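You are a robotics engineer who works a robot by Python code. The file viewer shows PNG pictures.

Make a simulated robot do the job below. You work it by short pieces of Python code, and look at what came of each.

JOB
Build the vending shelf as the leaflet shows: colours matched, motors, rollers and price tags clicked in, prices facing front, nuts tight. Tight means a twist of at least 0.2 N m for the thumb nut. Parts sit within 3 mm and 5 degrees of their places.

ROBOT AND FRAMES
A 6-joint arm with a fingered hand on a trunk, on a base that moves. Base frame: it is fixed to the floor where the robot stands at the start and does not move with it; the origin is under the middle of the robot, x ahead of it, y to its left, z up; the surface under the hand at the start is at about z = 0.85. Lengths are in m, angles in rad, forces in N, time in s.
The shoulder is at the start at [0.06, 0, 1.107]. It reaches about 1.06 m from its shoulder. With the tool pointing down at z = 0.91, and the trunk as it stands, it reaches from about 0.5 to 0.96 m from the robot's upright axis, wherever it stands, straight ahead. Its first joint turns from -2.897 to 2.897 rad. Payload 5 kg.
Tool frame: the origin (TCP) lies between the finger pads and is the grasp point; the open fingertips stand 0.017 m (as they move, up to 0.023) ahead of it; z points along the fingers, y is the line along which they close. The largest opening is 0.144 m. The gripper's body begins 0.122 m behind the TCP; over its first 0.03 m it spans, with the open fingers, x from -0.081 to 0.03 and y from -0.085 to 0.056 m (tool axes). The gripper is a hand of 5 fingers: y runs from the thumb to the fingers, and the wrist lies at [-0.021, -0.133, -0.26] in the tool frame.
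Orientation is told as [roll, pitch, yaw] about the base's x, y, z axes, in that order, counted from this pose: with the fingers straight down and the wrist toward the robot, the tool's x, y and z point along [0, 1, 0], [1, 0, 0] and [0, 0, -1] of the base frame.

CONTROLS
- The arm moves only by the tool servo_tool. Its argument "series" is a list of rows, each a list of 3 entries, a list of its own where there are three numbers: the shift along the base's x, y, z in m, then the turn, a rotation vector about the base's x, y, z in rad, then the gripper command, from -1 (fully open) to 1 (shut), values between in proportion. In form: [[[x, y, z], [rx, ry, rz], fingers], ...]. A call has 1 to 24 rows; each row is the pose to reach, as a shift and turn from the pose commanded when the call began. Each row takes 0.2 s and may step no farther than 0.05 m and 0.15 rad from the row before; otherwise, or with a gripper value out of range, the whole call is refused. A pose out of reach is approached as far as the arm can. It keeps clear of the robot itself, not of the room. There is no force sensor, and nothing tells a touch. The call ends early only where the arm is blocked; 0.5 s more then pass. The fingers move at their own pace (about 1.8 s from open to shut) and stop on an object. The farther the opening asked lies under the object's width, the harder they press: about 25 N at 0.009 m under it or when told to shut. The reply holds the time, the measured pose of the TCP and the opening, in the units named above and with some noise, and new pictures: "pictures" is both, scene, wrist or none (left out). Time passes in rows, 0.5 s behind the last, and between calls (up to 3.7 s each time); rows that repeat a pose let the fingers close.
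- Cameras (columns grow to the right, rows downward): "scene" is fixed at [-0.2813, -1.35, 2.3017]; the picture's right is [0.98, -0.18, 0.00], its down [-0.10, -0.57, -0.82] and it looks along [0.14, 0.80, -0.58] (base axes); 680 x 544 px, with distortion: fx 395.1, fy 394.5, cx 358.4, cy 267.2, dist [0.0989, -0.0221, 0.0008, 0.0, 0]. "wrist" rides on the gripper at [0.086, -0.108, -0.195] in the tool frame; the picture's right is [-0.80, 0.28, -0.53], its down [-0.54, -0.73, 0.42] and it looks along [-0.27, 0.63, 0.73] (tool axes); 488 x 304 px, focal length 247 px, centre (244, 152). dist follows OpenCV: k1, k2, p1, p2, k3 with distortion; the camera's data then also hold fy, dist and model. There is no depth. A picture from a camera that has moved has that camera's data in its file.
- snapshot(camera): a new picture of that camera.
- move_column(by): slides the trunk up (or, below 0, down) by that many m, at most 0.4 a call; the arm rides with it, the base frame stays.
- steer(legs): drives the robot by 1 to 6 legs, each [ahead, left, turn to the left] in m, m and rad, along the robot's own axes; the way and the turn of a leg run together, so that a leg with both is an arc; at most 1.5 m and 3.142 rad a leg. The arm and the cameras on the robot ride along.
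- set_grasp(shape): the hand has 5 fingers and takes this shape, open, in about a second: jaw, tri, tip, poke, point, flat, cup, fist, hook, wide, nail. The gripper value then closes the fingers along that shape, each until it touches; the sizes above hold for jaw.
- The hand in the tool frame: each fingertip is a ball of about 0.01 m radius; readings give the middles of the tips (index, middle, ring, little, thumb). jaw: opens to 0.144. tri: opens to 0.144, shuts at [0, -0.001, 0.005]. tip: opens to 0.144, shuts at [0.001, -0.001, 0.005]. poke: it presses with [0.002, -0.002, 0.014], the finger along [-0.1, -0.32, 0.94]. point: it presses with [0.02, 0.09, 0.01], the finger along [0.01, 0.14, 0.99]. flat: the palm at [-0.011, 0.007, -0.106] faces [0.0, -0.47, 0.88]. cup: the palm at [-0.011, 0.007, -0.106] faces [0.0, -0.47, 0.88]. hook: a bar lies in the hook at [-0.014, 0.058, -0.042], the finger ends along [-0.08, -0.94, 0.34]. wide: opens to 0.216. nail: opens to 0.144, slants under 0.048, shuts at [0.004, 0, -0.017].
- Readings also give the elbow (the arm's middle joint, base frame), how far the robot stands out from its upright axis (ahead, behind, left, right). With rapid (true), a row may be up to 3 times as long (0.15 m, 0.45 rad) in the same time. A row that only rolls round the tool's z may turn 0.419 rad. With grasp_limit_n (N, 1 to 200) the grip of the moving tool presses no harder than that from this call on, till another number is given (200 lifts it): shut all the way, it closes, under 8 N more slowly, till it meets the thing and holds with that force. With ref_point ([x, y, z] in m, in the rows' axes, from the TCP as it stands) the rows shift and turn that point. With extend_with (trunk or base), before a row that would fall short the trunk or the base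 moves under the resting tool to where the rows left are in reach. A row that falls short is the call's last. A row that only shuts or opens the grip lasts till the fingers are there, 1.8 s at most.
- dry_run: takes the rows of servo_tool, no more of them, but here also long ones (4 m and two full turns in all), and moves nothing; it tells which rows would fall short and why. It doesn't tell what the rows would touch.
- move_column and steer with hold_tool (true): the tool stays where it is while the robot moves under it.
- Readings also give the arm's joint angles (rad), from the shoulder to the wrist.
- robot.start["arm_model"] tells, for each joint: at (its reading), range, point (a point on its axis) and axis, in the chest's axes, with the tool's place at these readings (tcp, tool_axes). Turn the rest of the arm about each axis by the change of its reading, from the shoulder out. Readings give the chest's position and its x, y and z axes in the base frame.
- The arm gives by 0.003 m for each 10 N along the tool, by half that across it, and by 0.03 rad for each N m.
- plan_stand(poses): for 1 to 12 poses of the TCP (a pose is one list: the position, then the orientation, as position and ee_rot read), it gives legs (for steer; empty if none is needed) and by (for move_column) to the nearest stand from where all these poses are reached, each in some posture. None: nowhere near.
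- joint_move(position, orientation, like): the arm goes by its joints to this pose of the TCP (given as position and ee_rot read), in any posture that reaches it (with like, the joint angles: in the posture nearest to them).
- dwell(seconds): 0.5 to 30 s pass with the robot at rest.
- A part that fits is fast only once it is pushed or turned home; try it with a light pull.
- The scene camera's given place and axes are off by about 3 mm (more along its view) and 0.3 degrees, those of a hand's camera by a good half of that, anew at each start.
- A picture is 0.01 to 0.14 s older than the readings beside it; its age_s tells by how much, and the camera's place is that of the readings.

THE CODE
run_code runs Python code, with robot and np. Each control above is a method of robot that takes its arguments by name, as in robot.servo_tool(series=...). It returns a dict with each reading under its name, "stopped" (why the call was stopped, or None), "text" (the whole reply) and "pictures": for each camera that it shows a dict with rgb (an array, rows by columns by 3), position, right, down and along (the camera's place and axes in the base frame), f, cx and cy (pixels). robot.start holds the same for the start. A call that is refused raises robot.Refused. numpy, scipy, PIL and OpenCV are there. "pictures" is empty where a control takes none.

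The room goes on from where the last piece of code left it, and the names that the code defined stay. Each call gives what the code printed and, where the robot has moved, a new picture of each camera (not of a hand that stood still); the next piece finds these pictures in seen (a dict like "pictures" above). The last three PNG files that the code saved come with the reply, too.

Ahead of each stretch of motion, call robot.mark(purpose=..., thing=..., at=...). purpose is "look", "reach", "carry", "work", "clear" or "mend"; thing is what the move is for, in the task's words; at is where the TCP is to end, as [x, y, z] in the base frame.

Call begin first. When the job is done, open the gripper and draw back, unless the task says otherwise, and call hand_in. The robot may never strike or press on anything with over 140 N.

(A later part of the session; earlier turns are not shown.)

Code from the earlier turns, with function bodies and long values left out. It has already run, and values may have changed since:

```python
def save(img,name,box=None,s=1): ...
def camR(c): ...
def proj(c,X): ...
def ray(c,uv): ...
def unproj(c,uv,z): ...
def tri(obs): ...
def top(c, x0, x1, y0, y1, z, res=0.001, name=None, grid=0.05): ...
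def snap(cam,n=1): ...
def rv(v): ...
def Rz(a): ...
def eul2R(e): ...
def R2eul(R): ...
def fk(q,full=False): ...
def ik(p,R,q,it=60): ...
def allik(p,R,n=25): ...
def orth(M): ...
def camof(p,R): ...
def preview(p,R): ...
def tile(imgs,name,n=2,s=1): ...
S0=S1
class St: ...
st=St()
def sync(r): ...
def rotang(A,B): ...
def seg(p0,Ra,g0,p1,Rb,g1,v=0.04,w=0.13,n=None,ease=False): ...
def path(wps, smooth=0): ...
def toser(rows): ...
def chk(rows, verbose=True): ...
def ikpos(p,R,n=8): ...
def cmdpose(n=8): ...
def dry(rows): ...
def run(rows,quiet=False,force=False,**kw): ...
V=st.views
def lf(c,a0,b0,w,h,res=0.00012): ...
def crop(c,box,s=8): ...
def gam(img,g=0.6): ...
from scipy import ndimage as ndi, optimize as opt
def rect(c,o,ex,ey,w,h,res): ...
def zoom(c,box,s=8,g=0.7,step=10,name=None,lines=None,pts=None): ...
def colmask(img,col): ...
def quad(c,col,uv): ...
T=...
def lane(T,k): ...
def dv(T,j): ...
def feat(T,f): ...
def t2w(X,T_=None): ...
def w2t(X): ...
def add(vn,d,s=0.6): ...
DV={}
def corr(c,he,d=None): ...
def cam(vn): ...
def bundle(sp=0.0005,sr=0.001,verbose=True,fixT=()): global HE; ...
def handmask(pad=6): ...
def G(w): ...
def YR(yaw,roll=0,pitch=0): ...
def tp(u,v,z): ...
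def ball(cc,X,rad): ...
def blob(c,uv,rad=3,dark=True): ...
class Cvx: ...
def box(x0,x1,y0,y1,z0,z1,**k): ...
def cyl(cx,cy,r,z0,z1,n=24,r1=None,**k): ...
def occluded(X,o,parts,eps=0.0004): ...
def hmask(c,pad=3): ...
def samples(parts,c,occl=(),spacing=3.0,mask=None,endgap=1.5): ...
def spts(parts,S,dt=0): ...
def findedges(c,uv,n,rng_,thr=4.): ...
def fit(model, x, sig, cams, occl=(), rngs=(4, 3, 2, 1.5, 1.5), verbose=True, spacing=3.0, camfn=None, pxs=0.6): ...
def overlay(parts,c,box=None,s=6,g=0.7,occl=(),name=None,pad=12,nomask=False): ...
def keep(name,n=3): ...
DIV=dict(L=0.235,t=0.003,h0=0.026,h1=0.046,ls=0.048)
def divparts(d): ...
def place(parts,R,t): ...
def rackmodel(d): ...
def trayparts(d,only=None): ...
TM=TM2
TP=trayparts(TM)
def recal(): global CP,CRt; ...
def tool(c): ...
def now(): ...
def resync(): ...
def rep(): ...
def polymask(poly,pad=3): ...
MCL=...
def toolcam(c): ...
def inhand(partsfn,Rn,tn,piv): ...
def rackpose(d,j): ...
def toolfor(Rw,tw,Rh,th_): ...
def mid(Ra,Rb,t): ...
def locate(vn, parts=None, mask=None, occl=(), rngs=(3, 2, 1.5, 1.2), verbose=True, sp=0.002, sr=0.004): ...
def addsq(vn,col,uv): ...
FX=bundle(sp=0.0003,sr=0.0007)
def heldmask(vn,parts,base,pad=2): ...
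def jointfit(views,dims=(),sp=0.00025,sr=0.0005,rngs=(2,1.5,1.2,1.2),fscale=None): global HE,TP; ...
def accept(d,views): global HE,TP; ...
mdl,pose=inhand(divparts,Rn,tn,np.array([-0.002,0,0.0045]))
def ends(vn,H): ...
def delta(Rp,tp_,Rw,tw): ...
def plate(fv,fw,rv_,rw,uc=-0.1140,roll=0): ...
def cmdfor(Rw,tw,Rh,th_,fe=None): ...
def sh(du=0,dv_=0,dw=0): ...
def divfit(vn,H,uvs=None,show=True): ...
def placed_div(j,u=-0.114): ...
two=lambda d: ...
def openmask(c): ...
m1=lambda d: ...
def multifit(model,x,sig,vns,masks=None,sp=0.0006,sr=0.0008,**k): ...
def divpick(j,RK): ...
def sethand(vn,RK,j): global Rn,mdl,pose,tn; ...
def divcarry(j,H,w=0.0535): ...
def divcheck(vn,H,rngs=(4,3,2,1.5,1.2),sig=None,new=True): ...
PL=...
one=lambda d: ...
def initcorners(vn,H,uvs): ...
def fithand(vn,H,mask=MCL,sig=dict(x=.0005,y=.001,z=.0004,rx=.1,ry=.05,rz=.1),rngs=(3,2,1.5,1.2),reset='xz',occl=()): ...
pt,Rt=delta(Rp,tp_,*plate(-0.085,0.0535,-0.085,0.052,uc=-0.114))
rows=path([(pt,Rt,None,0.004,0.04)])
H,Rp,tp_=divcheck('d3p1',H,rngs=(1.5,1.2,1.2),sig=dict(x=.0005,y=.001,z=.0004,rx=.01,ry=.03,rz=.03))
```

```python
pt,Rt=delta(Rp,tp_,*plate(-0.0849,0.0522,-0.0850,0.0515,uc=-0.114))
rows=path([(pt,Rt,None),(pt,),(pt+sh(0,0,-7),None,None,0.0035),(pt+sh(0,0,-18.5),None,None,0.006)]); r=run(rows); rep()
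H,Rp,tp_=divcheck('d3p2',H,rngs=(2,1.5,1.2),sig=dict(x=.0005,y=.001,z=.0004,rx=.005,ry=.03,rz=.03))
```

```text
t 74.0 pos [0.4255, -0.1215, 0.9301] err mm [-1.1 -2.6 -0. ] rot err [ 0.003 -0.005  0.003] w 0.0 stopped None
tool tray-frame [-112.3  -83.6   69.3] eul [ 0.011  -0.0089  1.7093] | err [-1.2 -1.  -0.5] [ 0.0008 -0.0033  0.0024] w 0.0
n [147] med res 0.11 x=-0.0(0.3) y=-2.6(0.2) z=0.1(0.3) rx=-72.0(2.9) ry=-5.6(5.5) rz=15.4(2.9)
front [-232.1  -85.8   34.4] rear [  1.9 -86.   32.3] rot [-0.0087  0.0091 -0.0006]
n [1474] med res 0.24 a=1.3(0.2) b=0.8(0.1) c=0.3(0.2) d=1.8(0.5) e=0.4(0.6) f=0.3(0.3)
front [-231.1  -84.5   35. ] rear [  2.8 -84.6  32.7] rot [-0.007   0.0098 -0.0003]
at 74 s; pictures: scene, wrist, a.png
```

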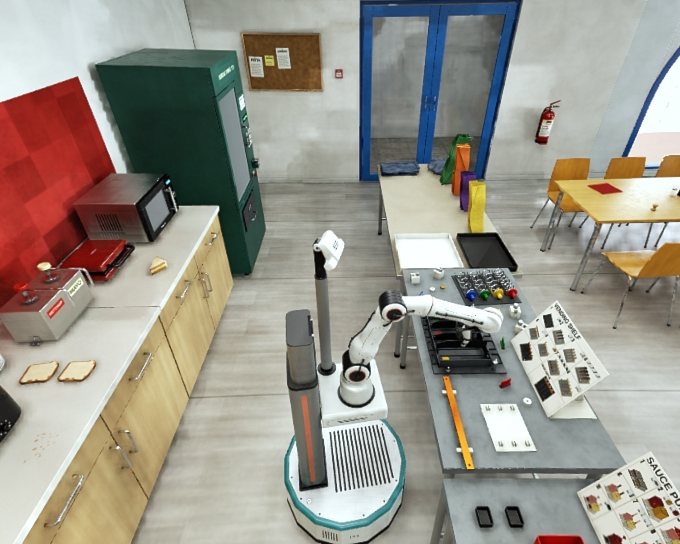

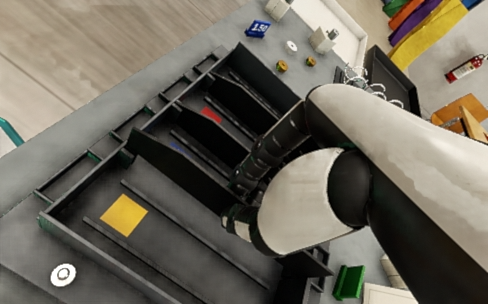

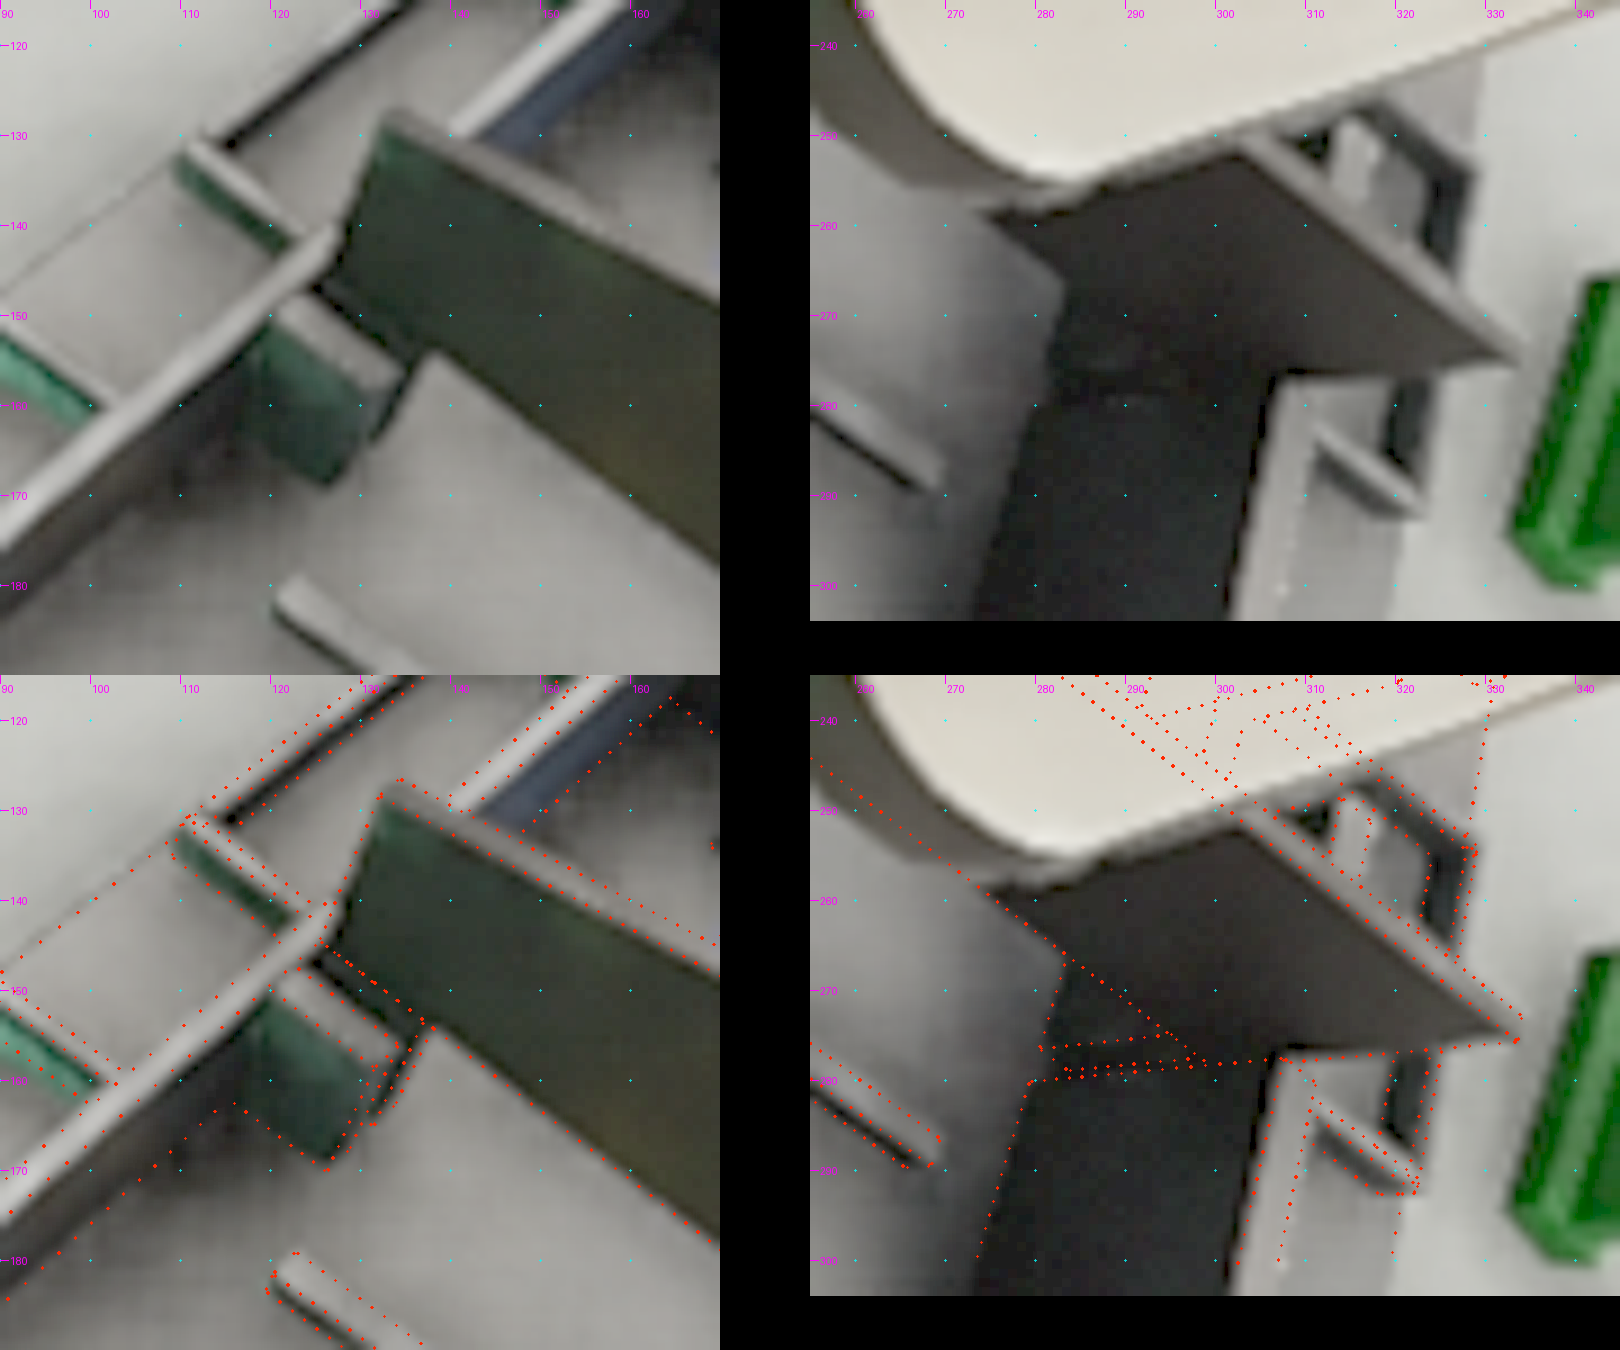

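```python
p0=st.p.copy()
rows=path([(p0+sh(0,-0.3,-2),),(p0+sh(0,-0.3,-12),None,None,0.005)]); r=run(rows); rep()
H,Rp,tp_=divcheck('d3p3',H,rngs=(3,2,1.5,1.2),sig=dict(x=.0005,y=.001,z=.0004,rx=.005,ry=.03,rz=.03))
fw=w2t(tp_-Rp[:,0]*DIV['L']/2)[2]
if fw<0.026:
    p0=st.p.copy(); h=w2t(tp_)[2]*1000
    rows=path([(p0+sh(0,0,-h+4),None,None,0.009),(p0+sh(0,0,-h-2.5),None,None,0.004)]); r=run(rows); rep()
    c=keep('d3p4'); DV['d3p4']=locate('d3p4',mask=heldmask('d3p4',placed_div(2),MCL),occl=PL,rngs=(3,2,1.5,1.2),sp=0.0008,sr=0.0008)
    PL+=placed_div(2); overlay(PL,cam('d3p4'),(90,50,350,304),6,0.45,name='a.png',nomask=True,occl=TP)
```

```text
t 74.9 pos [0.4253, -0.1195, 0.918] err mm [-1.3 -0.3 -0.1] rot err [ 0.001 -0.003  0.003] w 0.0 stopped None
tool tray-frame [-111.1  -84.6   57.1] eul [ 0.0092 -0.0106  1.7094] | err [ 0.  -1.7 -0.7] [ 0.0027 -0.0049  0.0025] w 0.0
n [152] med res 0.13 x=0.1(0.3) y=-2.7(0.2) z=-0.0(0.3) rx=-67.5(2.9) ry=3.5(6.5) rz=13.5(3.5)
front [-231.2  -87.4   23.1] rear [  2.8 -87.   19.4] rot [-0.0124  0.0159  0.0018]
n [1498] med res 0.24 a=0.1(0.2) b=1.6(0.1) c=-0.2(0.1) d=1.2(0.4) e=1.2(0.6) f=0.2(0.3)
front [-231.7  -85.6   23.1] rear [  2.3 -85.1  19. ] rot [-0.0114  0.0173  0.002 ]
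t 76.0 pos [0.4254, -0.1221, 0.8986] err mm [-1.2 -2.9  4. ] rot err [ 0.004 -0.008  0.001] w 0.0 stopped None
tool tray-frame [-112.1  -84.1   37. ] eul [ 0.0068 -0.012   1.7091] | err [-0.9 -1.2  2.8] [ 0.0044 -0.0071  0.0021] w 0.0
n [1525] med res 0.23 a=1.0(0.2) b=0.2(0.1) c=-0.1(0.1) d=1.3(0.4) e=0.6(0.5) f=0.4(0.3)
at 76 s; pictures: scene, wrist, a.png
```

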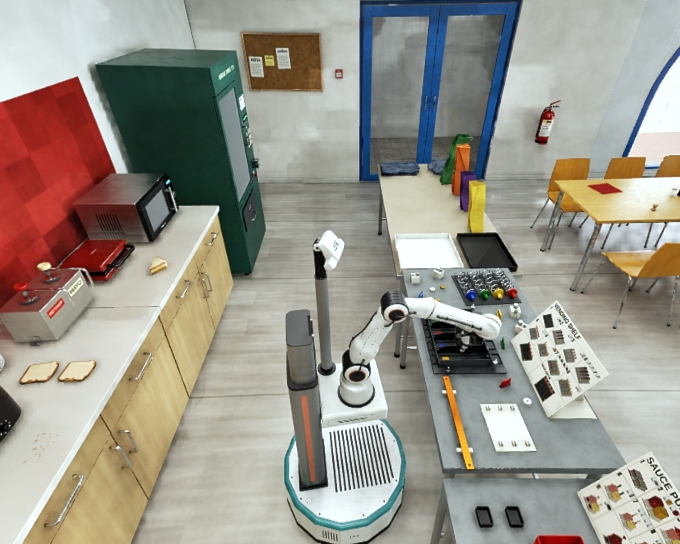

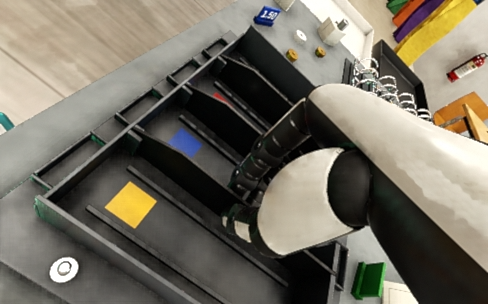

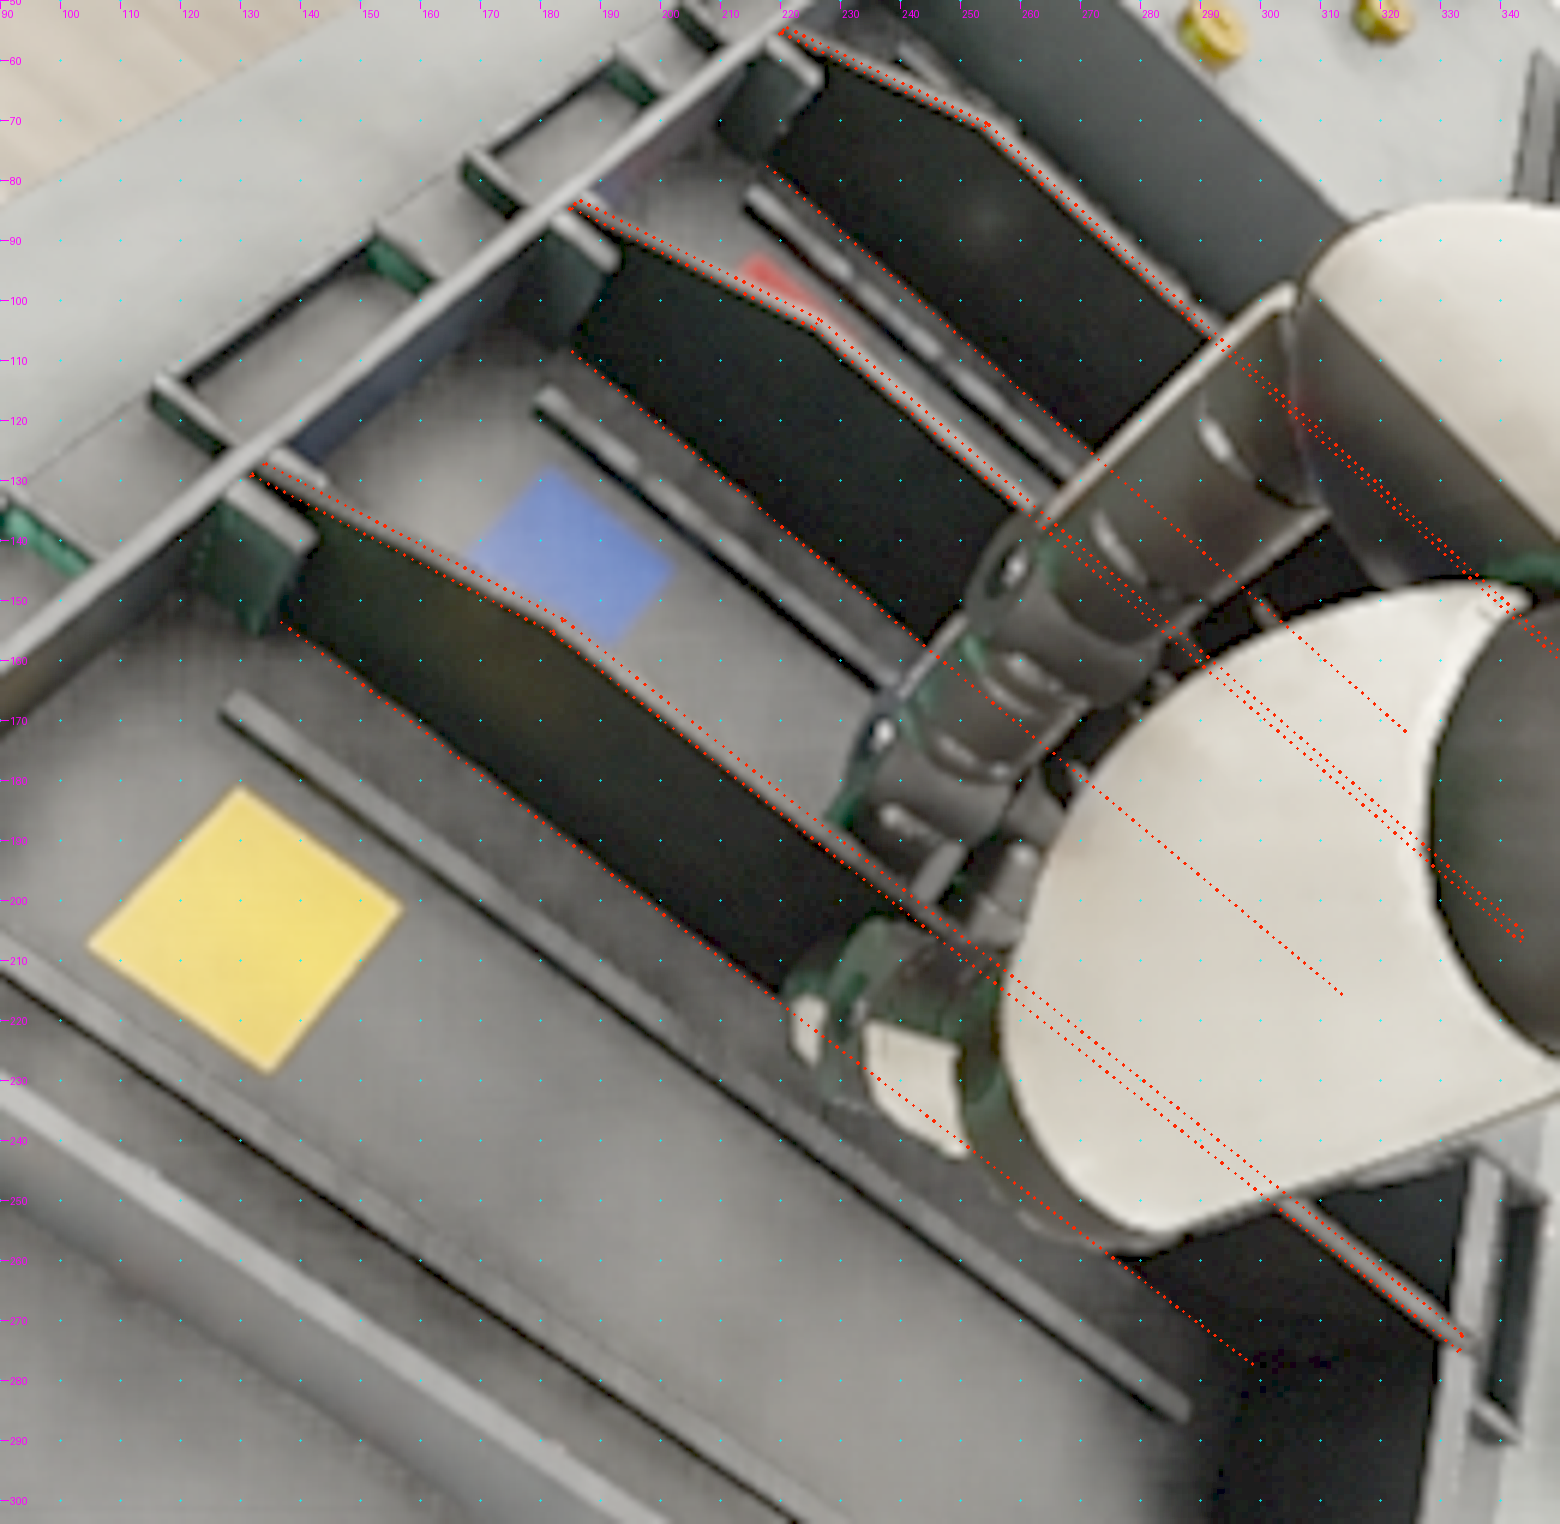

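```python
tile([zoom(V['t3'],(150,0,230,70),10,1.6),zoom(V['d1p0'],(205,15,315,100),8,1.6),zoom(V['d1p13'],(215,0,325,85),8,1.6),zoom(V['d1p3'],(335,235,425,304),9,1.6)],'a.png',2)
tile([zoom(V['d3p1'],(255,0,345,70),9,1.6),zoom(V['l1'],(0,10,60,95),8,1.6),zoom(S0,(405,260,455,295),16,1.3,step=5),zoom(S0,(495,295,535,340),14,1.3,step=5)],'b.png',2)
```

```text
at 76 s; pictures: a.png, b.png
```

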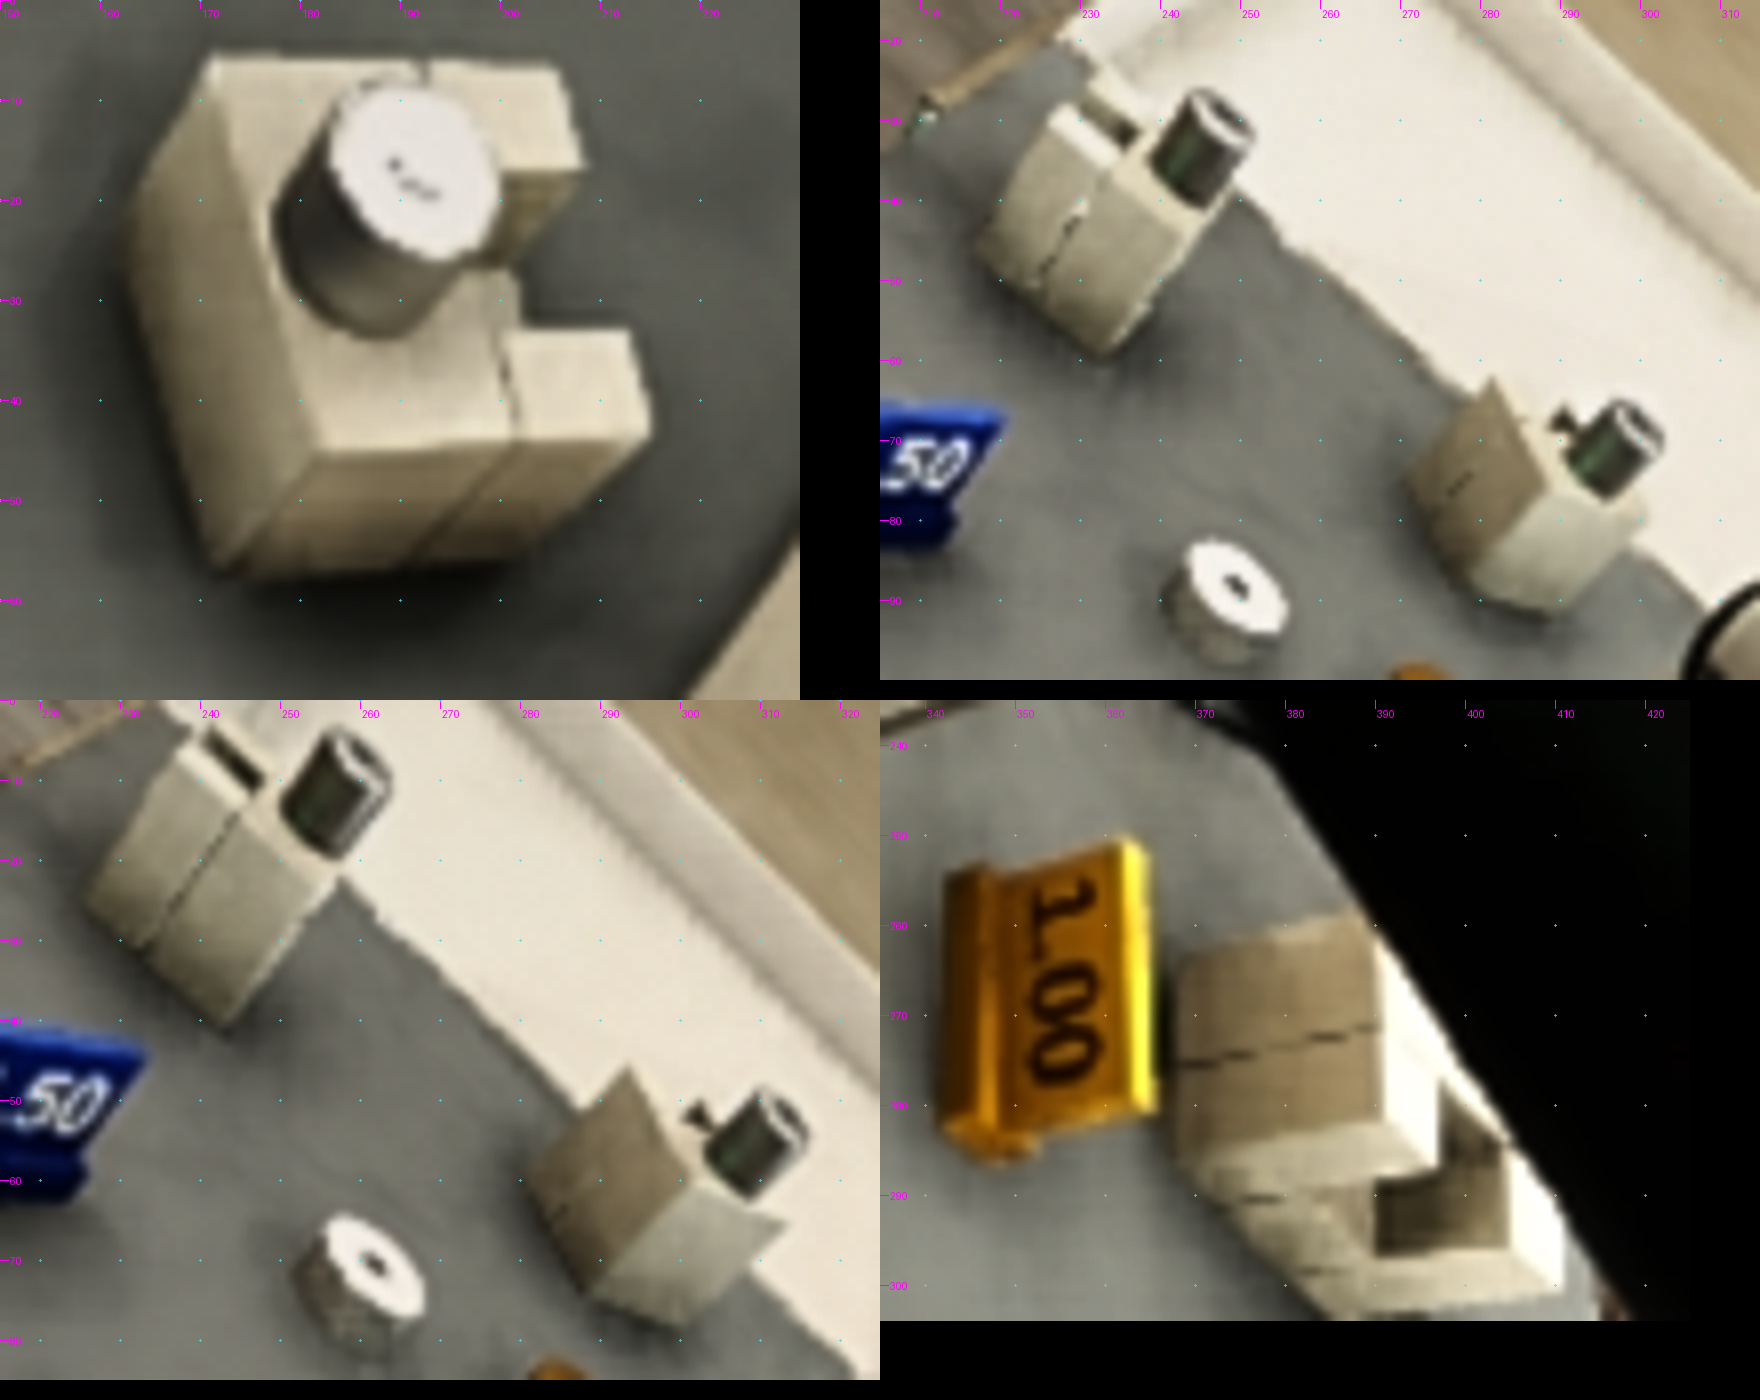

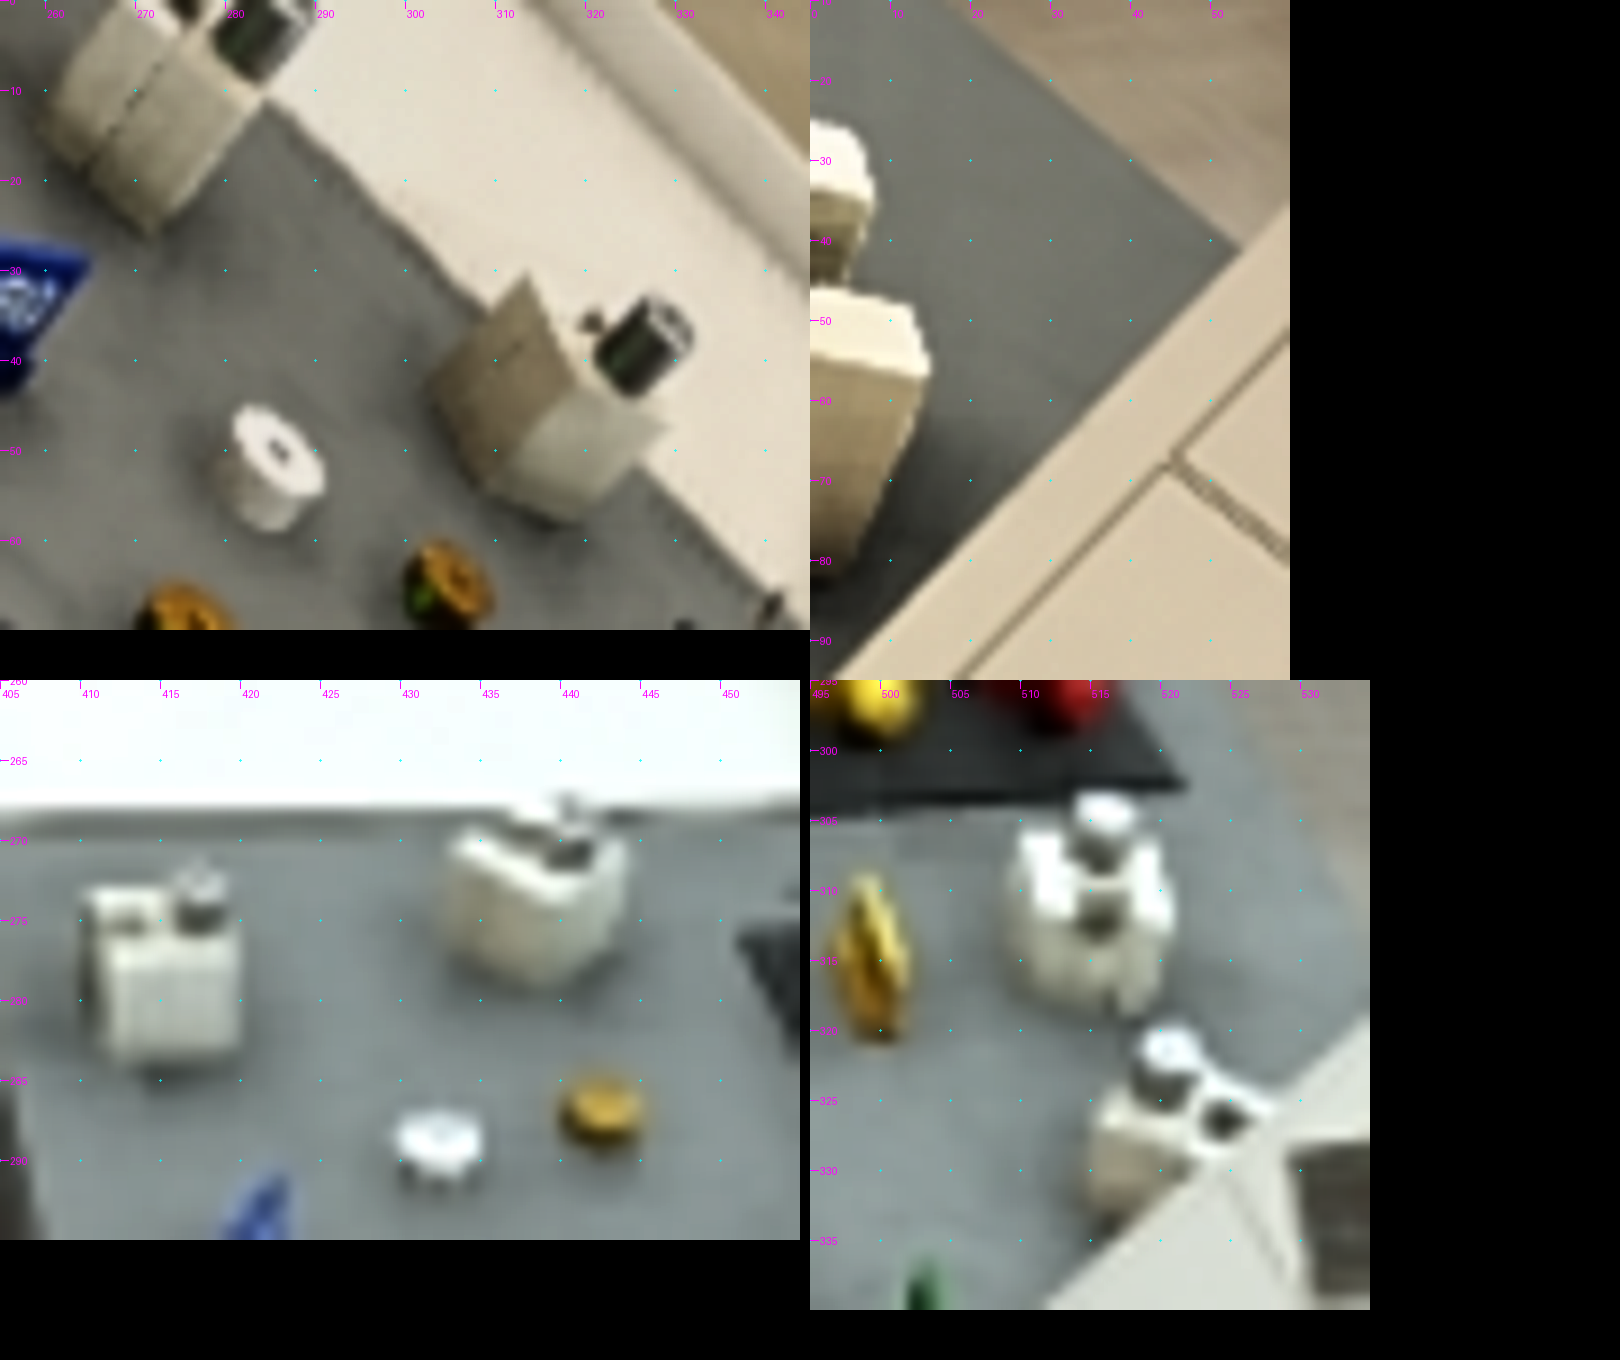

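```python
MOT=dict(mL=0.048,mW=0.048,mH=0.05,mf=0.019,mn=0.009,mnb=0.02,cx=0.009,cr=0.01,ch=0.022)
def motparts(d):
    L,W,Hh=d['mL']/2,d['mW']/2,d['mH']; xf=-L+d['mf']
    inner=lambda a,b,s:(a<4 and b<4)    # edges of the -x face
    rear=lambda a,b,s:(a>=4 and b>=4)
    return [box(xf,L,-W,W,0,Hh,skip=inner),box(-L,xf+0.0005,d['mn'],W,0,Hh,skip=rear),box(-L,xf+0.0005,-W,-d['mn'],0,Hh,skip=rear),
            box(-L,xf+0.0005,-d['mn']-0.0005,d['mn']+0.0005,0,d['mnb'],skip=lambda a,b,s:not({a,b}in({1,3},{0,2}))),cyl(d['cx'],0,d['cr'],Hh,Hh+d['ch'],16)]
def motor(d,n): return place(motparts(d),Rz(d[n+'a']),[d[n+'x'],d[n+'y'],d['tz']])
PT_={'A':[('d1p0',(-1,-1,1),(226.5,29.5)),('d1p0',(1,-1,1),(242.7,43.3)),('d1p0',(1,-1,0),(233,59)),('d1p0',(-1,-1,0),(216.5,46)),('d3p1',(1,-1,0),(271.5,26)),('d1p13',(1,-1,0),(243,41)),('d1p13',(-1,-1,0),(225,25.5))],
'B':[('d1p0',(-1,-1,1),(281.5,62)),('d1p0',(1,-1,1),(288,76.5)),('d1p0',(1,1,1),(301.5,80)),('d1p0',(1,-1,0),(279.5,88)),('d1p0',(1,1,0),(289.5,92.5)),('d1p0',(-1,-1,0),(271,75)),('d3p1',(-1,-1,1),(313.5,30)),('d3p1',(1,1,1),(329.5,47.5)),('d3p1',(1,-1,1),(319.3,43.5))],
'C':[('t3',(1,-1,1),(171,6)),('t3',(-1,-1,1),(205.5,7)),('t3',(-1,1,1),(215,43.5)),('t3',(1,1,1),(182.3,45.3)),('t3',(1,1,0),(172,57.5)),('t3',(-1,1,0),(200.5,56)),('t3',(1,-1,0),(162,22)),('l1',(-1,1,1),(15,57)),('l1',(-1,-1,1),(5.5,26))],
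'D':[('d1p3',(1,1,1),(386.5,258.5)),('d1p3',(-1,1,1),(391,281.5)),('d1p3',(1,1,0),(368.5,264)),('d1p3',(-1,1,0),(368.5,286)),('d1p3',(-1,-1,1),(411,300))]}
M=dict(MOT,tz=0.852,Ax=0.39,Ay=0.46,Aa=-0.15,Bx=0.53,By=0.48,Ba=-0.9,Cx=0.77,Cy=-0.03,Ca=2.2,Dx=0.81,Dy=0.08,Da=1.3)
ks=['mL','mW','mH','tz']+[n+k for n in 'ABCD' for k in 'xya']
def res(v):
    d=dict(M);d.update(zip(ks,v));o=[]
    for n in PT_:
        for vn,(a,b,h),uv in PT_[n]: o.append(proj(cam(vn),Rz(d[n+'a'])@[a*d['mL']/2,b*d['mW']/2,h*d['mH']]+[d[n+'x'],d[n+'y'],d['tz']])-uv)
    return np.r_[np.concatenate(o),(d['tz']-0.852)/0.002]
s=opt.least_squares(res,[M[k] for k in ks],x_scale=0.01);M.update(zip(ks,s.x));print({k:round(M[k],4) for k in ks},np.abs(s.fun).max())
mall=lambda d:sum([motor(d,n) for n in 'ABCD'],[])
vs=['t3','d1p0','d1p13','d3p1','d1p3','d2p0']
MD=polymask([(228,190),(232,168),(252,150),(262,135),(305,95),(320,84),(345,85),(488,145),(488,304),(415,304),(378,242),(368,228),(285,257),(262,254),(250,241),(228,233),(220,222),(221,210),(235,203)],2)
cs=[cam(v) for v in vs]
for c in cs[1:]: c['mask']=MD
sig={k:0.002 for k in M}; sig.update({n+'a':0.05 for n in 'ABCD'})
M=fit(mall,M,sig,cs,rngs=(3,2,1.5,1.2))
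tile([overlay(mall(M),cs[0],(150,0,230,70),9,1.4),overlay(mall(M),cs[1],(205,15,315,100),7,1.4),overlay(mall(M),cs[4],(335,235,425,304),9,1.4,nomask=True),overlay(mall(M),S0,(495,295,535,340),14,1.3)],'a.png',2)
```

```text
{'mL': np.float64(0.0466), 'mW': np.float64(0.0475), 'mH': np.float64(0.0426), 'tz': np.float64(0.8502), 'Ax': np.float64(0.3759), 'Ay': np.float64(0.4733), 'Aa': np.float64(-0.0891), 'Bx': np.float64(0.5312), 'By': np.float64(0.494), 'Ba': np.float64(-0.9508), 'Cx': np.float64(0.7808), 'Cy': np.float64(-0.0267), 'Ca': np.float64(2.3045), 'Dx': np.float64(0.8091), 'Dy': np.float64(0.0959), 'Da': np.float64(1.2706)} 2.5747269905214694
n [117, 171, 138, 99, 177, 139] med res 0.25 mL=47.7(0.2) mW=47.6(0.3) mH=43.6(0.2) mf=19.0(2.0) mn=9.6(0.2) mnb=18.8(0.8) cx=11.7(0.2) cr=10.4(0.1) ch=20.7(0.2) tz=850.3(0.4) Ax=377.1(0.2) Ay=470.6(0.8) Aa=-80.5(10.1) Bx=530.9(0.3) By=494.3(0.9) Ba=-983.6(10.9) Cx=779.5(0.3) Cy=-26.3(0.1) Ca=2312.2(5.8) Dx=809.2(0.7) Dy=95.4(0.4) Da=1202.1(11.0)
at 76 s; pictures: a.png
```

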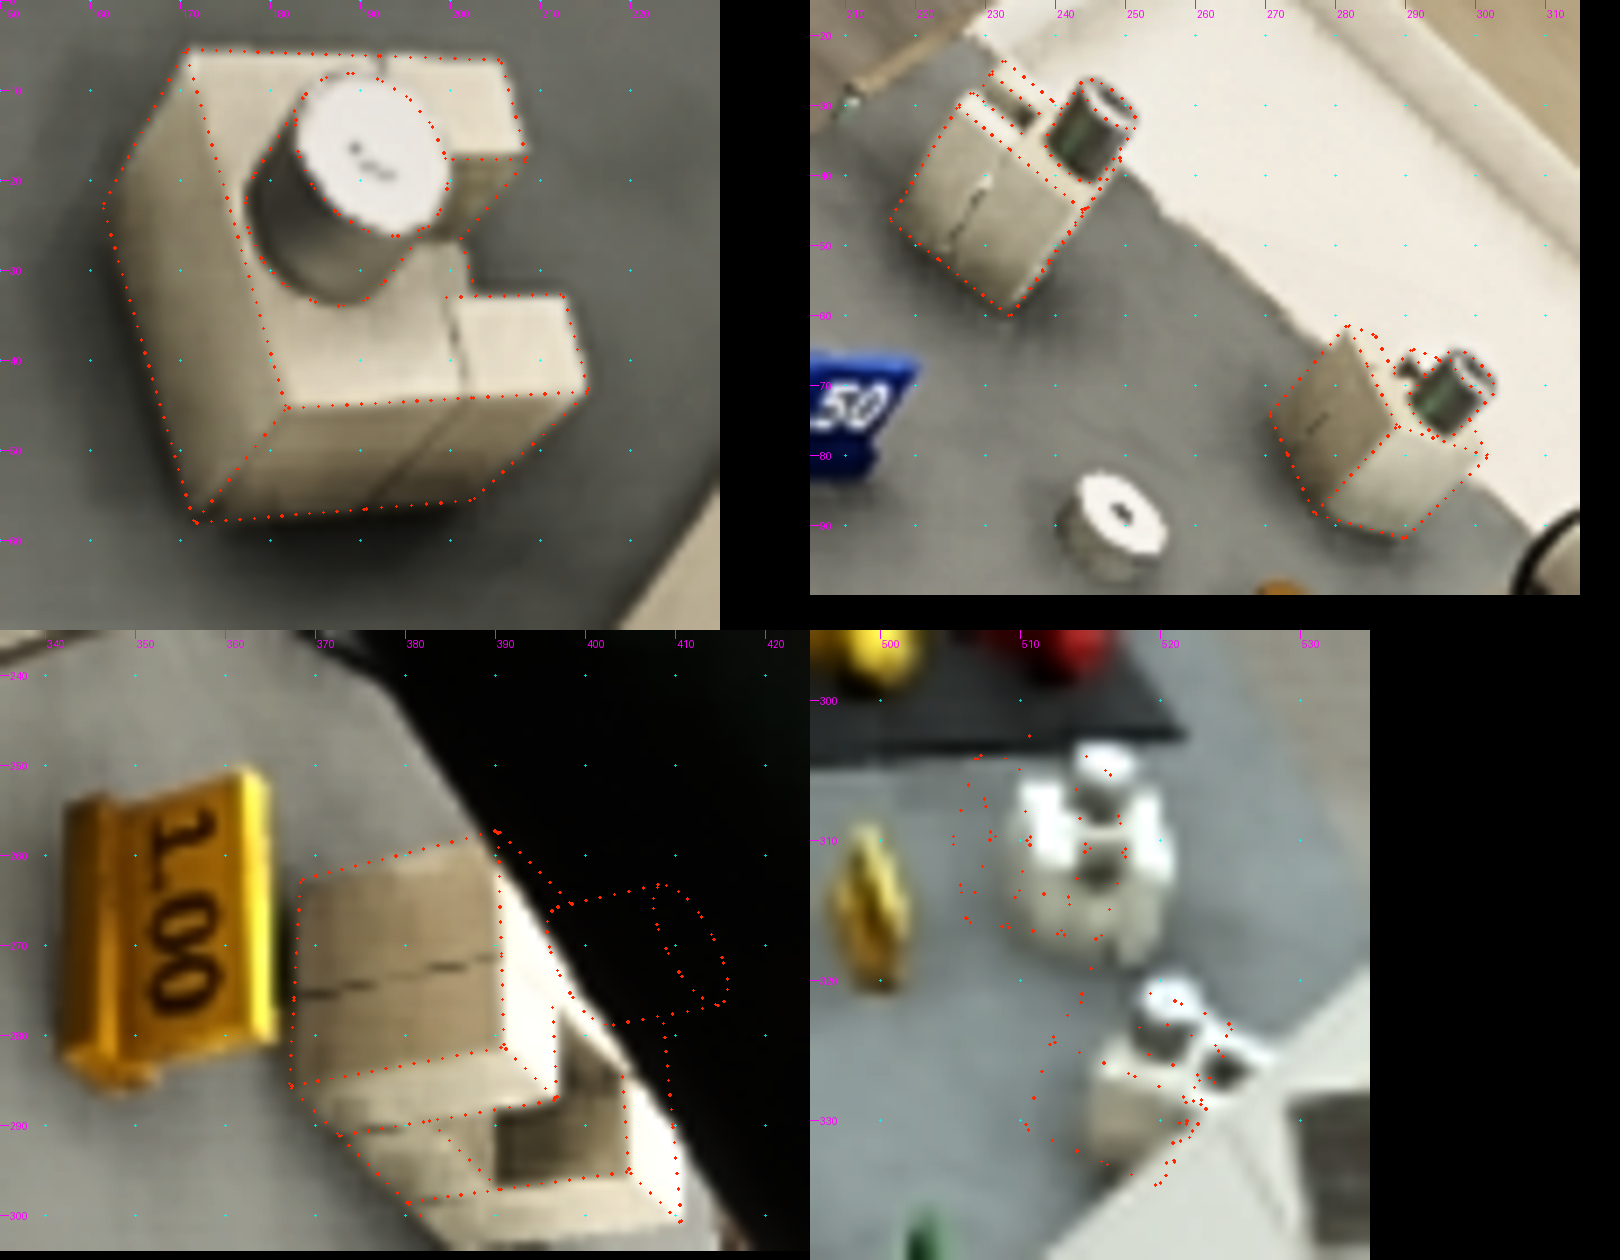

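```python
MOT.update({k:M[k] for k in MOT}); MOT.update(mL=0.048,mW=0.048)
TZ=0.850
# recalibrate the scene camera on the tray and the leaflet by triangulation
c=dict(S0); sp=[(t2w([TM['b0'],-TM['bw'],0]),(434.2,373.6)),(t2w([TM['b1'],-TM['bw'],0]),(506.6,373.2))]
for k,col,uv in [(1,'r',(439,333.7)),(2,'b',(442,346)),(0,'g',(435.5,321.8))]:
    m=colmask(S0['rgb'],col)[int(uv[1])-5:int(uv[1])+6,int(uv[0])-6:int(uv[0])+7]; m=np.clip(m-0.3*m.max(),0,None); cm=ndi.center_of_mass(m)
    sp.append((t2w([TM['squ'],lane(T,k),0]),(int(uv[0])-6+cm[1]+.5,int(uv[1])-5+cm[0]+.5)))
for n,uv in dict(A=(417.5,272.7),C=(520.6,321.3),D=(516.2,304.4)).items(): sp.append((Rz(M[n+'a'])@[M['cx'],0,M['mH']+M['ch']]+[M[n+'x'],M[n+'y'],TZ],uv))
sp.append((FX['rollerA'],(527.5,401)))
f=lambda v:np.r_[np.concatenate([proj(corr(S0,v),X)-uv for X,uv in sp])/0.4,v[:3]/0.006,v[3:]/0.01]
s=opt.least_squares(f,np.zeros(6),x_scale=0.001); SHE=s.x; print(SHE,(s.fun[:-6]*0.4).round(1))
SC=corr(S0,SHE)
LBL,e1=tri([(cam('t2'),(221,21.5)),(cam('t3'),(193.7,107)),(SC,(511.2,341))]); LBR,e2=tri([(cam('w0'),(263.7,112.3)),(cam('d1h'),(210.3,139)),(cam('l2'),(168,280)),(SC,(548.4,417.6))])
LTR,e3=tri([(SC,(609.4,374.4)),(cam('w0'),(353.3,15))]); LTL=LBL+LTR-LBR
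print(LBL,e1,LBR,e2,LTR,e3,LTL,proj(SC,LTL))
def handpts(op=0.03,open_rl=False):
    Pn=[]
    def cap(a,b,r0,r1,n=5):
        for t in np.linspace(0,1,n): Pn.append(list(np.array(a)*(1-t)+np.array(b)*t)+[r0*(1-t)+r1*t])
    for i,(x,z) in enumerate([(0.009,0.006),(-0.016,0.006),(-0.039,0),(-0.061,-0.017)]):
        y=0.083 if (open_rl and i>1) else op/2+0.01
        m=(x,max(0.045,y*0.5+0.04),z-0.05); cap((x,y,z),m,0.01,0.013); cap(m,(x,0.035,-0.11),0.013,0.02)
    cap((0,-op/2-0.011,0.004),(0,-0.055-op/5,-0.06),0.012,0.018); cap((0,-0.055-op/5,-0.06),(0,-0.05,-0.13),0.018,0.035)
    for x in (-0.055,-0.025,0.005): cap((x,0.03,-0.115),(x*0.6-0.008,-0.04,-0.17),0.028,0.035)
    cap((-0.021,-0.04,-0.17),(-0.021,-0.133,-0.26),0.045,0.055); Pn.append([0.086,-0.108,-0.195,0.035])
    return np.array(Pn)
def leafdist(X):
    a=LBR-LBL;b=LTL-LBL;la,lb=np.linalg.norm(a),np.linalg.norm(b);a/=la;b/=lb;d=X-LBL
    return np.linalg.norm(d-np.clip(d@a,0,la)[:,None]*a-np.clip(d@b,0,lb)[:,None]*b,axis=1)
def clear_leaf(p,R,HP): return (leafdist(HP[:,:3]@R.T+p)-HP[:,3]).min()
def canpos(n): return Rz(M[n+'a'])@[M['cx'],0,0.059]+[M[n+'x'],M[n+'y'],TZ]
print('C clearance',[(ph,round(clear_leaf(canpos('C'),eul2R([0,0,ph]),handpts(0.04))*1000),round(clear_leaf(canpos('C'),eul2R([0,0,ph]),handpts(0.04,True))*1000)) for ph in [0.9,0.6,0.3,0,-0.3,-0.6,-0.9,-1.2,-1.57,-2]])
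def ikw(p,R,base,cz=0.9595,q=None):
    pl=Rz(-base[2])@(np.array(p)-[base[0],base[1],cz]); Rl=Rz(-base[2])@R
    az=np.arctan2(pl[1],pl[0]-0.06); y=(R2eul(Rl)[2]-az+np.pi*1.2)%(2*np.pi)-np.pi*1.2
    if q is None: q=[-az,0.4,0,1.5,-0.3*(y<0),0.6+0.5*abs(y),np.clip(-y*1.2,-2.8,1.5)]
    return ik(pl,Rl,q,100)
for base in [(-0.02,0.15,0),(0.0,0.0,0),(0.03,0.2,0)]:
  for cz in (0.9595,1.06):
    print(base,cz)
    for ph in [0,-0.5,-1.0,-1.57,-1.9]:
        q,e=ikw(canpos('C'),eul2R([0,0,ph]),base,cz); o='  ph %.2f pick %s |'%(ph,q[[3,5,6]].round(2) if e<1e-4 else '--')
        for k in (0,3):
            q,e=ikw(t2w([0.046,lane(T,k),0.059]),eul2R([0,0,ph-2.456]),base,cz); o+=' k%d %s'%(k,q[[3,5,6]].round(2) if e<1e-4 else '--')
        print(o)
```

```text
[ 0.0022 -0.0039  0.007   0.0006 -0.0068 -0.0025] [ 0.1 -0.3  0.1 -0.6 -0.   0.   0.1  0.2 -0.   0.1  0.1  0.1 -0.1  0.3 -0.2  0.3  0.1  0. ]
[ 0.7022 -0.0805  0.852 ] [array([ 0.5, -0.1]), array([ 0.2, -0.9]), array([-0.4,  0.1])] [ 0.6411 -0.4952  0.8527] [array([0.2, 0. ]), array([ 0.7, -0.2]), array([-0.6, -1.1]), array([-0.5,  0.2])] [ 0.7929 -0.5151  1.1113] [array([-0. ,  0.3]), array([ 0.1, -0.5])] [ 0.854  -0.1004  1.1106] [557.2355 300.3896]
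C clearance [(0.9, 11, 11), (0.6, 9, 9), (0.3, 3, 3), (0, -7, -7), (-0.3, -13, -14), (-0.6, -13, -15), (-0.9, -6, -11), (-1.2, -3, -11), (-1.57, 3, -9), (-2, 4, 4)]
(-0.02, 0.15, 0) 0.9595
  ph 0.00 pick [ 1.27  0.82 -0.68] | k0 [1.07 2.46 1.49] k3 [1.03 2.17 1.33]
  ph -0.50 pick [1.33 0.8  0.26] | k0 -- k3 --
  ph -1.00 pick [1.18 1.16 0.82] | k0 -- k3 --
  ph -1.57 pick [0.74 1.81 1.  ] | k0 -- k3 --
  ph -1.90 pick -- | k0 -- k3 --
(-0.02, 0.15, 0) 1.06
  ph 0.00 pick [ 1.4   0.59 -0.74] | k0 [1.21 2.12 1.8 ] k3 [1.18 1.9  1.59]
  ph -0.50 pick [1.44 0.57 0.44] | k0 [0.99 2.47 1.94] k3 [0.81 2.43 1.59]
  ph -1.00 pick [1.31 0.96 1.04] | k0 [0.89 2.57 2.28] k3 --
  ph -1.57 pick [0.92 1.58 1.23] | k0 -- k3 --
  ph -1.90 pick [0.43 2.09 1.12] | k0 [ 1.17  2.   -2.97] k3 --
(0.0, 0.0, 0) 0.9595
  ph 0.00 pick [ 1.49  0.69 -0.29] | k0 [1.06 2.63 1.59] k3 [1.33 2.18 1.57]
  ph -0.50 pick [1.47 0.85 0.6 ] | k0 -- k3 [1.09 2.62 1.63]
  ph -1.00 pick [1.28 1.29 1.02] | k0 [0.91 2.85 2.29] k3 --
  ph -1.57 pick [0.84 1.94 1.13] | k0 -- k3 [0.99 2.68 2.52]
  ph -1.90 pick -- | k0 [ 1.29  1.98 -2.72] k3 --
(0.0, 0.0, 0) 1.06
  ph 0.00 pick [ 1.6   0.44 -0.27] | k0 [1.21 2.24 1.93] k3 [1.46 1.91 1.82]
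  ph -0.50 pick [1.58 0.64 0.85] | k0 [1.06 2.44 2.18] k3 [1.24 2.23 1.97]
  ph -1.00 pick [1.4  1.1  1.23] | k0 [1.07 2.35 2.64] k3 [1.11 2.4  2.23]
  ph -1.57 pick [1.   1.71 1.37] | k0 -- k3 [1.14 2.27 2.77]
  ph -1.90 pick [0.62 2.15 1.3 ] | k0 [ 1.42  1.74 -2.72] k3 --
(0.03, 0.2, 0) 0.9595
  ph 0.00 pick [ 1.41  0.81 -0.85] | k0 [1.33 2.25 1.6 ] k3 [1.18 2.02 1.37]
  ph -0.50 pick [1.48 0.71 0.14] | k0 [1.11 2.65 1.69] k3 [0.8  2.65 1.26]
  ph -1.00 pick [1.39 1.03 0.82] | k0 -- k3 --
  ph -1.57 pick [1.07 1.6  1.11] | k0 -- k3 --
  ph -1.90 pick [0.75 2.02 1.1 ] | k0 -- k3 --
(0.03, 0.2, 0) 1.06
  ph 0.00 pick [ 1.52  0.59 -0.95] | k0 [1.45 1.96 1.86] k3 [1.32 1.77 1.6 ]
  ph -0.50 pick [1.6  0.47 0.32] | k0 [1.25 2.25 2.03] k3 [0.98 2.25 1.65]
  ph -1.00 pick [1.5  0.83 1.06] | k0 [1.15 2.36 2.34] k3 [0.63 2.86 1.55]
  ph -1.57 pick [1.21 1.4  1.32] | k0 -- k3 --
  ph -1.90 pick [0.93 1.77 1.35] | k0 -- k3 [0.54 2.81 2.43]
at 76 s; pictures: none, as the robot has not moved
```

```python
robot.mark(purpose="clear",thing="divider 3",at=(st.p+[0,0,0.1]).tolist())
r=run(path([(None,None,G(0.022))]))
p0=st.p.copy()
rows=path([(p0+[0,0,0.035],None,None,0.02),(p0+[-0.02,0.03,0.10],mid(st.R,eul2R([0,0,0.3]),0.4),G(0.07),0.03,0.14),(np.array([0.385,-0.04,1.02]),eul2R([0,0,0.3]),G(0.12),0.03,0.14)],smooth=1)
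chk(rows); r=run(rows)
robot.mark(purpose="reach",thing="motor 1",at=canpos('B').tolist())
r=robot.set_grasp(shape='tri'); print(r['text'])
r=robot.steer(legs=[[0.17,0.352,0.007]]); print(r['text']); st.g=-1; sync(r)
c=keep('m0'); zoom(c,(0,0,488,304),3,0.8,step=20,name='a.png');
```

```text
t 77.4 pos [0.4261, -0.1214, 0.8947] err mm [-0.5 -2.2  0.1] rot err [ 0.004 -0.005  0.003] w 0.0223 stopped None
rows 12 bad [] maxdq [0.07 0.07 0.   0.05 0.17 0.1  0.28] 
 qend [-0.28 -0.23  0.    1.98 -0.21  0.88 -0.26] min|q5| 0.88 qmin [-0.28 -0.23  0.    1.62 -0.21  0.88 -2.36] qmax [ 0.1   0.32  0.    1.98  0.29  1.61 -0.26]
t 80.3 pos [0.3847, -0.042, 1.02] err mm [-0.3 -2.   0. ] rot err [-0.007 -0.002 -0.002] w 0.1114 stopped None
time_s: 81.3
position: [0.3839, -0.0426, 1.022]
ee_rot: [-0.007, 0.0, 0.3]
gripper_width: 0.139
shape: tri
fingertips: [[0.0112, 0.0816, 0.0057], [-0.0131, 0.0821, 0.0052], [-0.0353, -0.0098, -0.0763], [-0.0522, -0.0121, -0.0804], [0.0001, -0.0817, 0.0033]]
joint angles: [-0.281, -0.234, 0.0, 1.977, -0.215, 0.876, -0.265]
elbow: [-0.1324, -0.2089, 1.3123]
trunk travel left (down, up): [-0.366, 0.224]
robot x, y, heading: [-0.1513, -0.2007, -0.007]
stands out: [0.644, 0.319, 0.319, 0.319]
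chest position: [-0.1513, -0.1995, 0.9592]
chest axes: [[1.0, -0.006, -0.0004], [0.006, 1.0, -0.0007], [0.0004, 0.0007, 1.0]]
time_s: 83.8
position: [0.5535, 0.3094, 1.0207]
ee_rot: [-0.004, -0.001, 0.308]
gripper_width: 0.1397
shape: tri
fingertips: [[0.0118, 0.08, 0.0054], [-0.0131, 0.0821, 0.0052], [-0.0356, -0.0097, -0.0784], [-0.0513, -0.0118, -0.0867], [0.0, -0.0839, 0.0032]]
joint angles: [-0.279, -0.234, 0.0, 1.977, -0.209, 0.874, -0.269]
elbow: [0.0373, 0.1363, 1.3121]
trunk travel left (down, up): [-0.369, 0.221]
robot x, y, heading: [0.0184, 0.1468, -0.002]
stands out: [0.644, 0.319, 0.319, 0.319]
chest position: [0.0183, 0.1468, 0.9606]
chest axes: [[1.0, 0.0011, -0.0003], [-0.0011, 1.0, -0.0004], [0.0003, 0.0004, 1.0]]
at 84 s; pictures: scene, wrist, a.png
```

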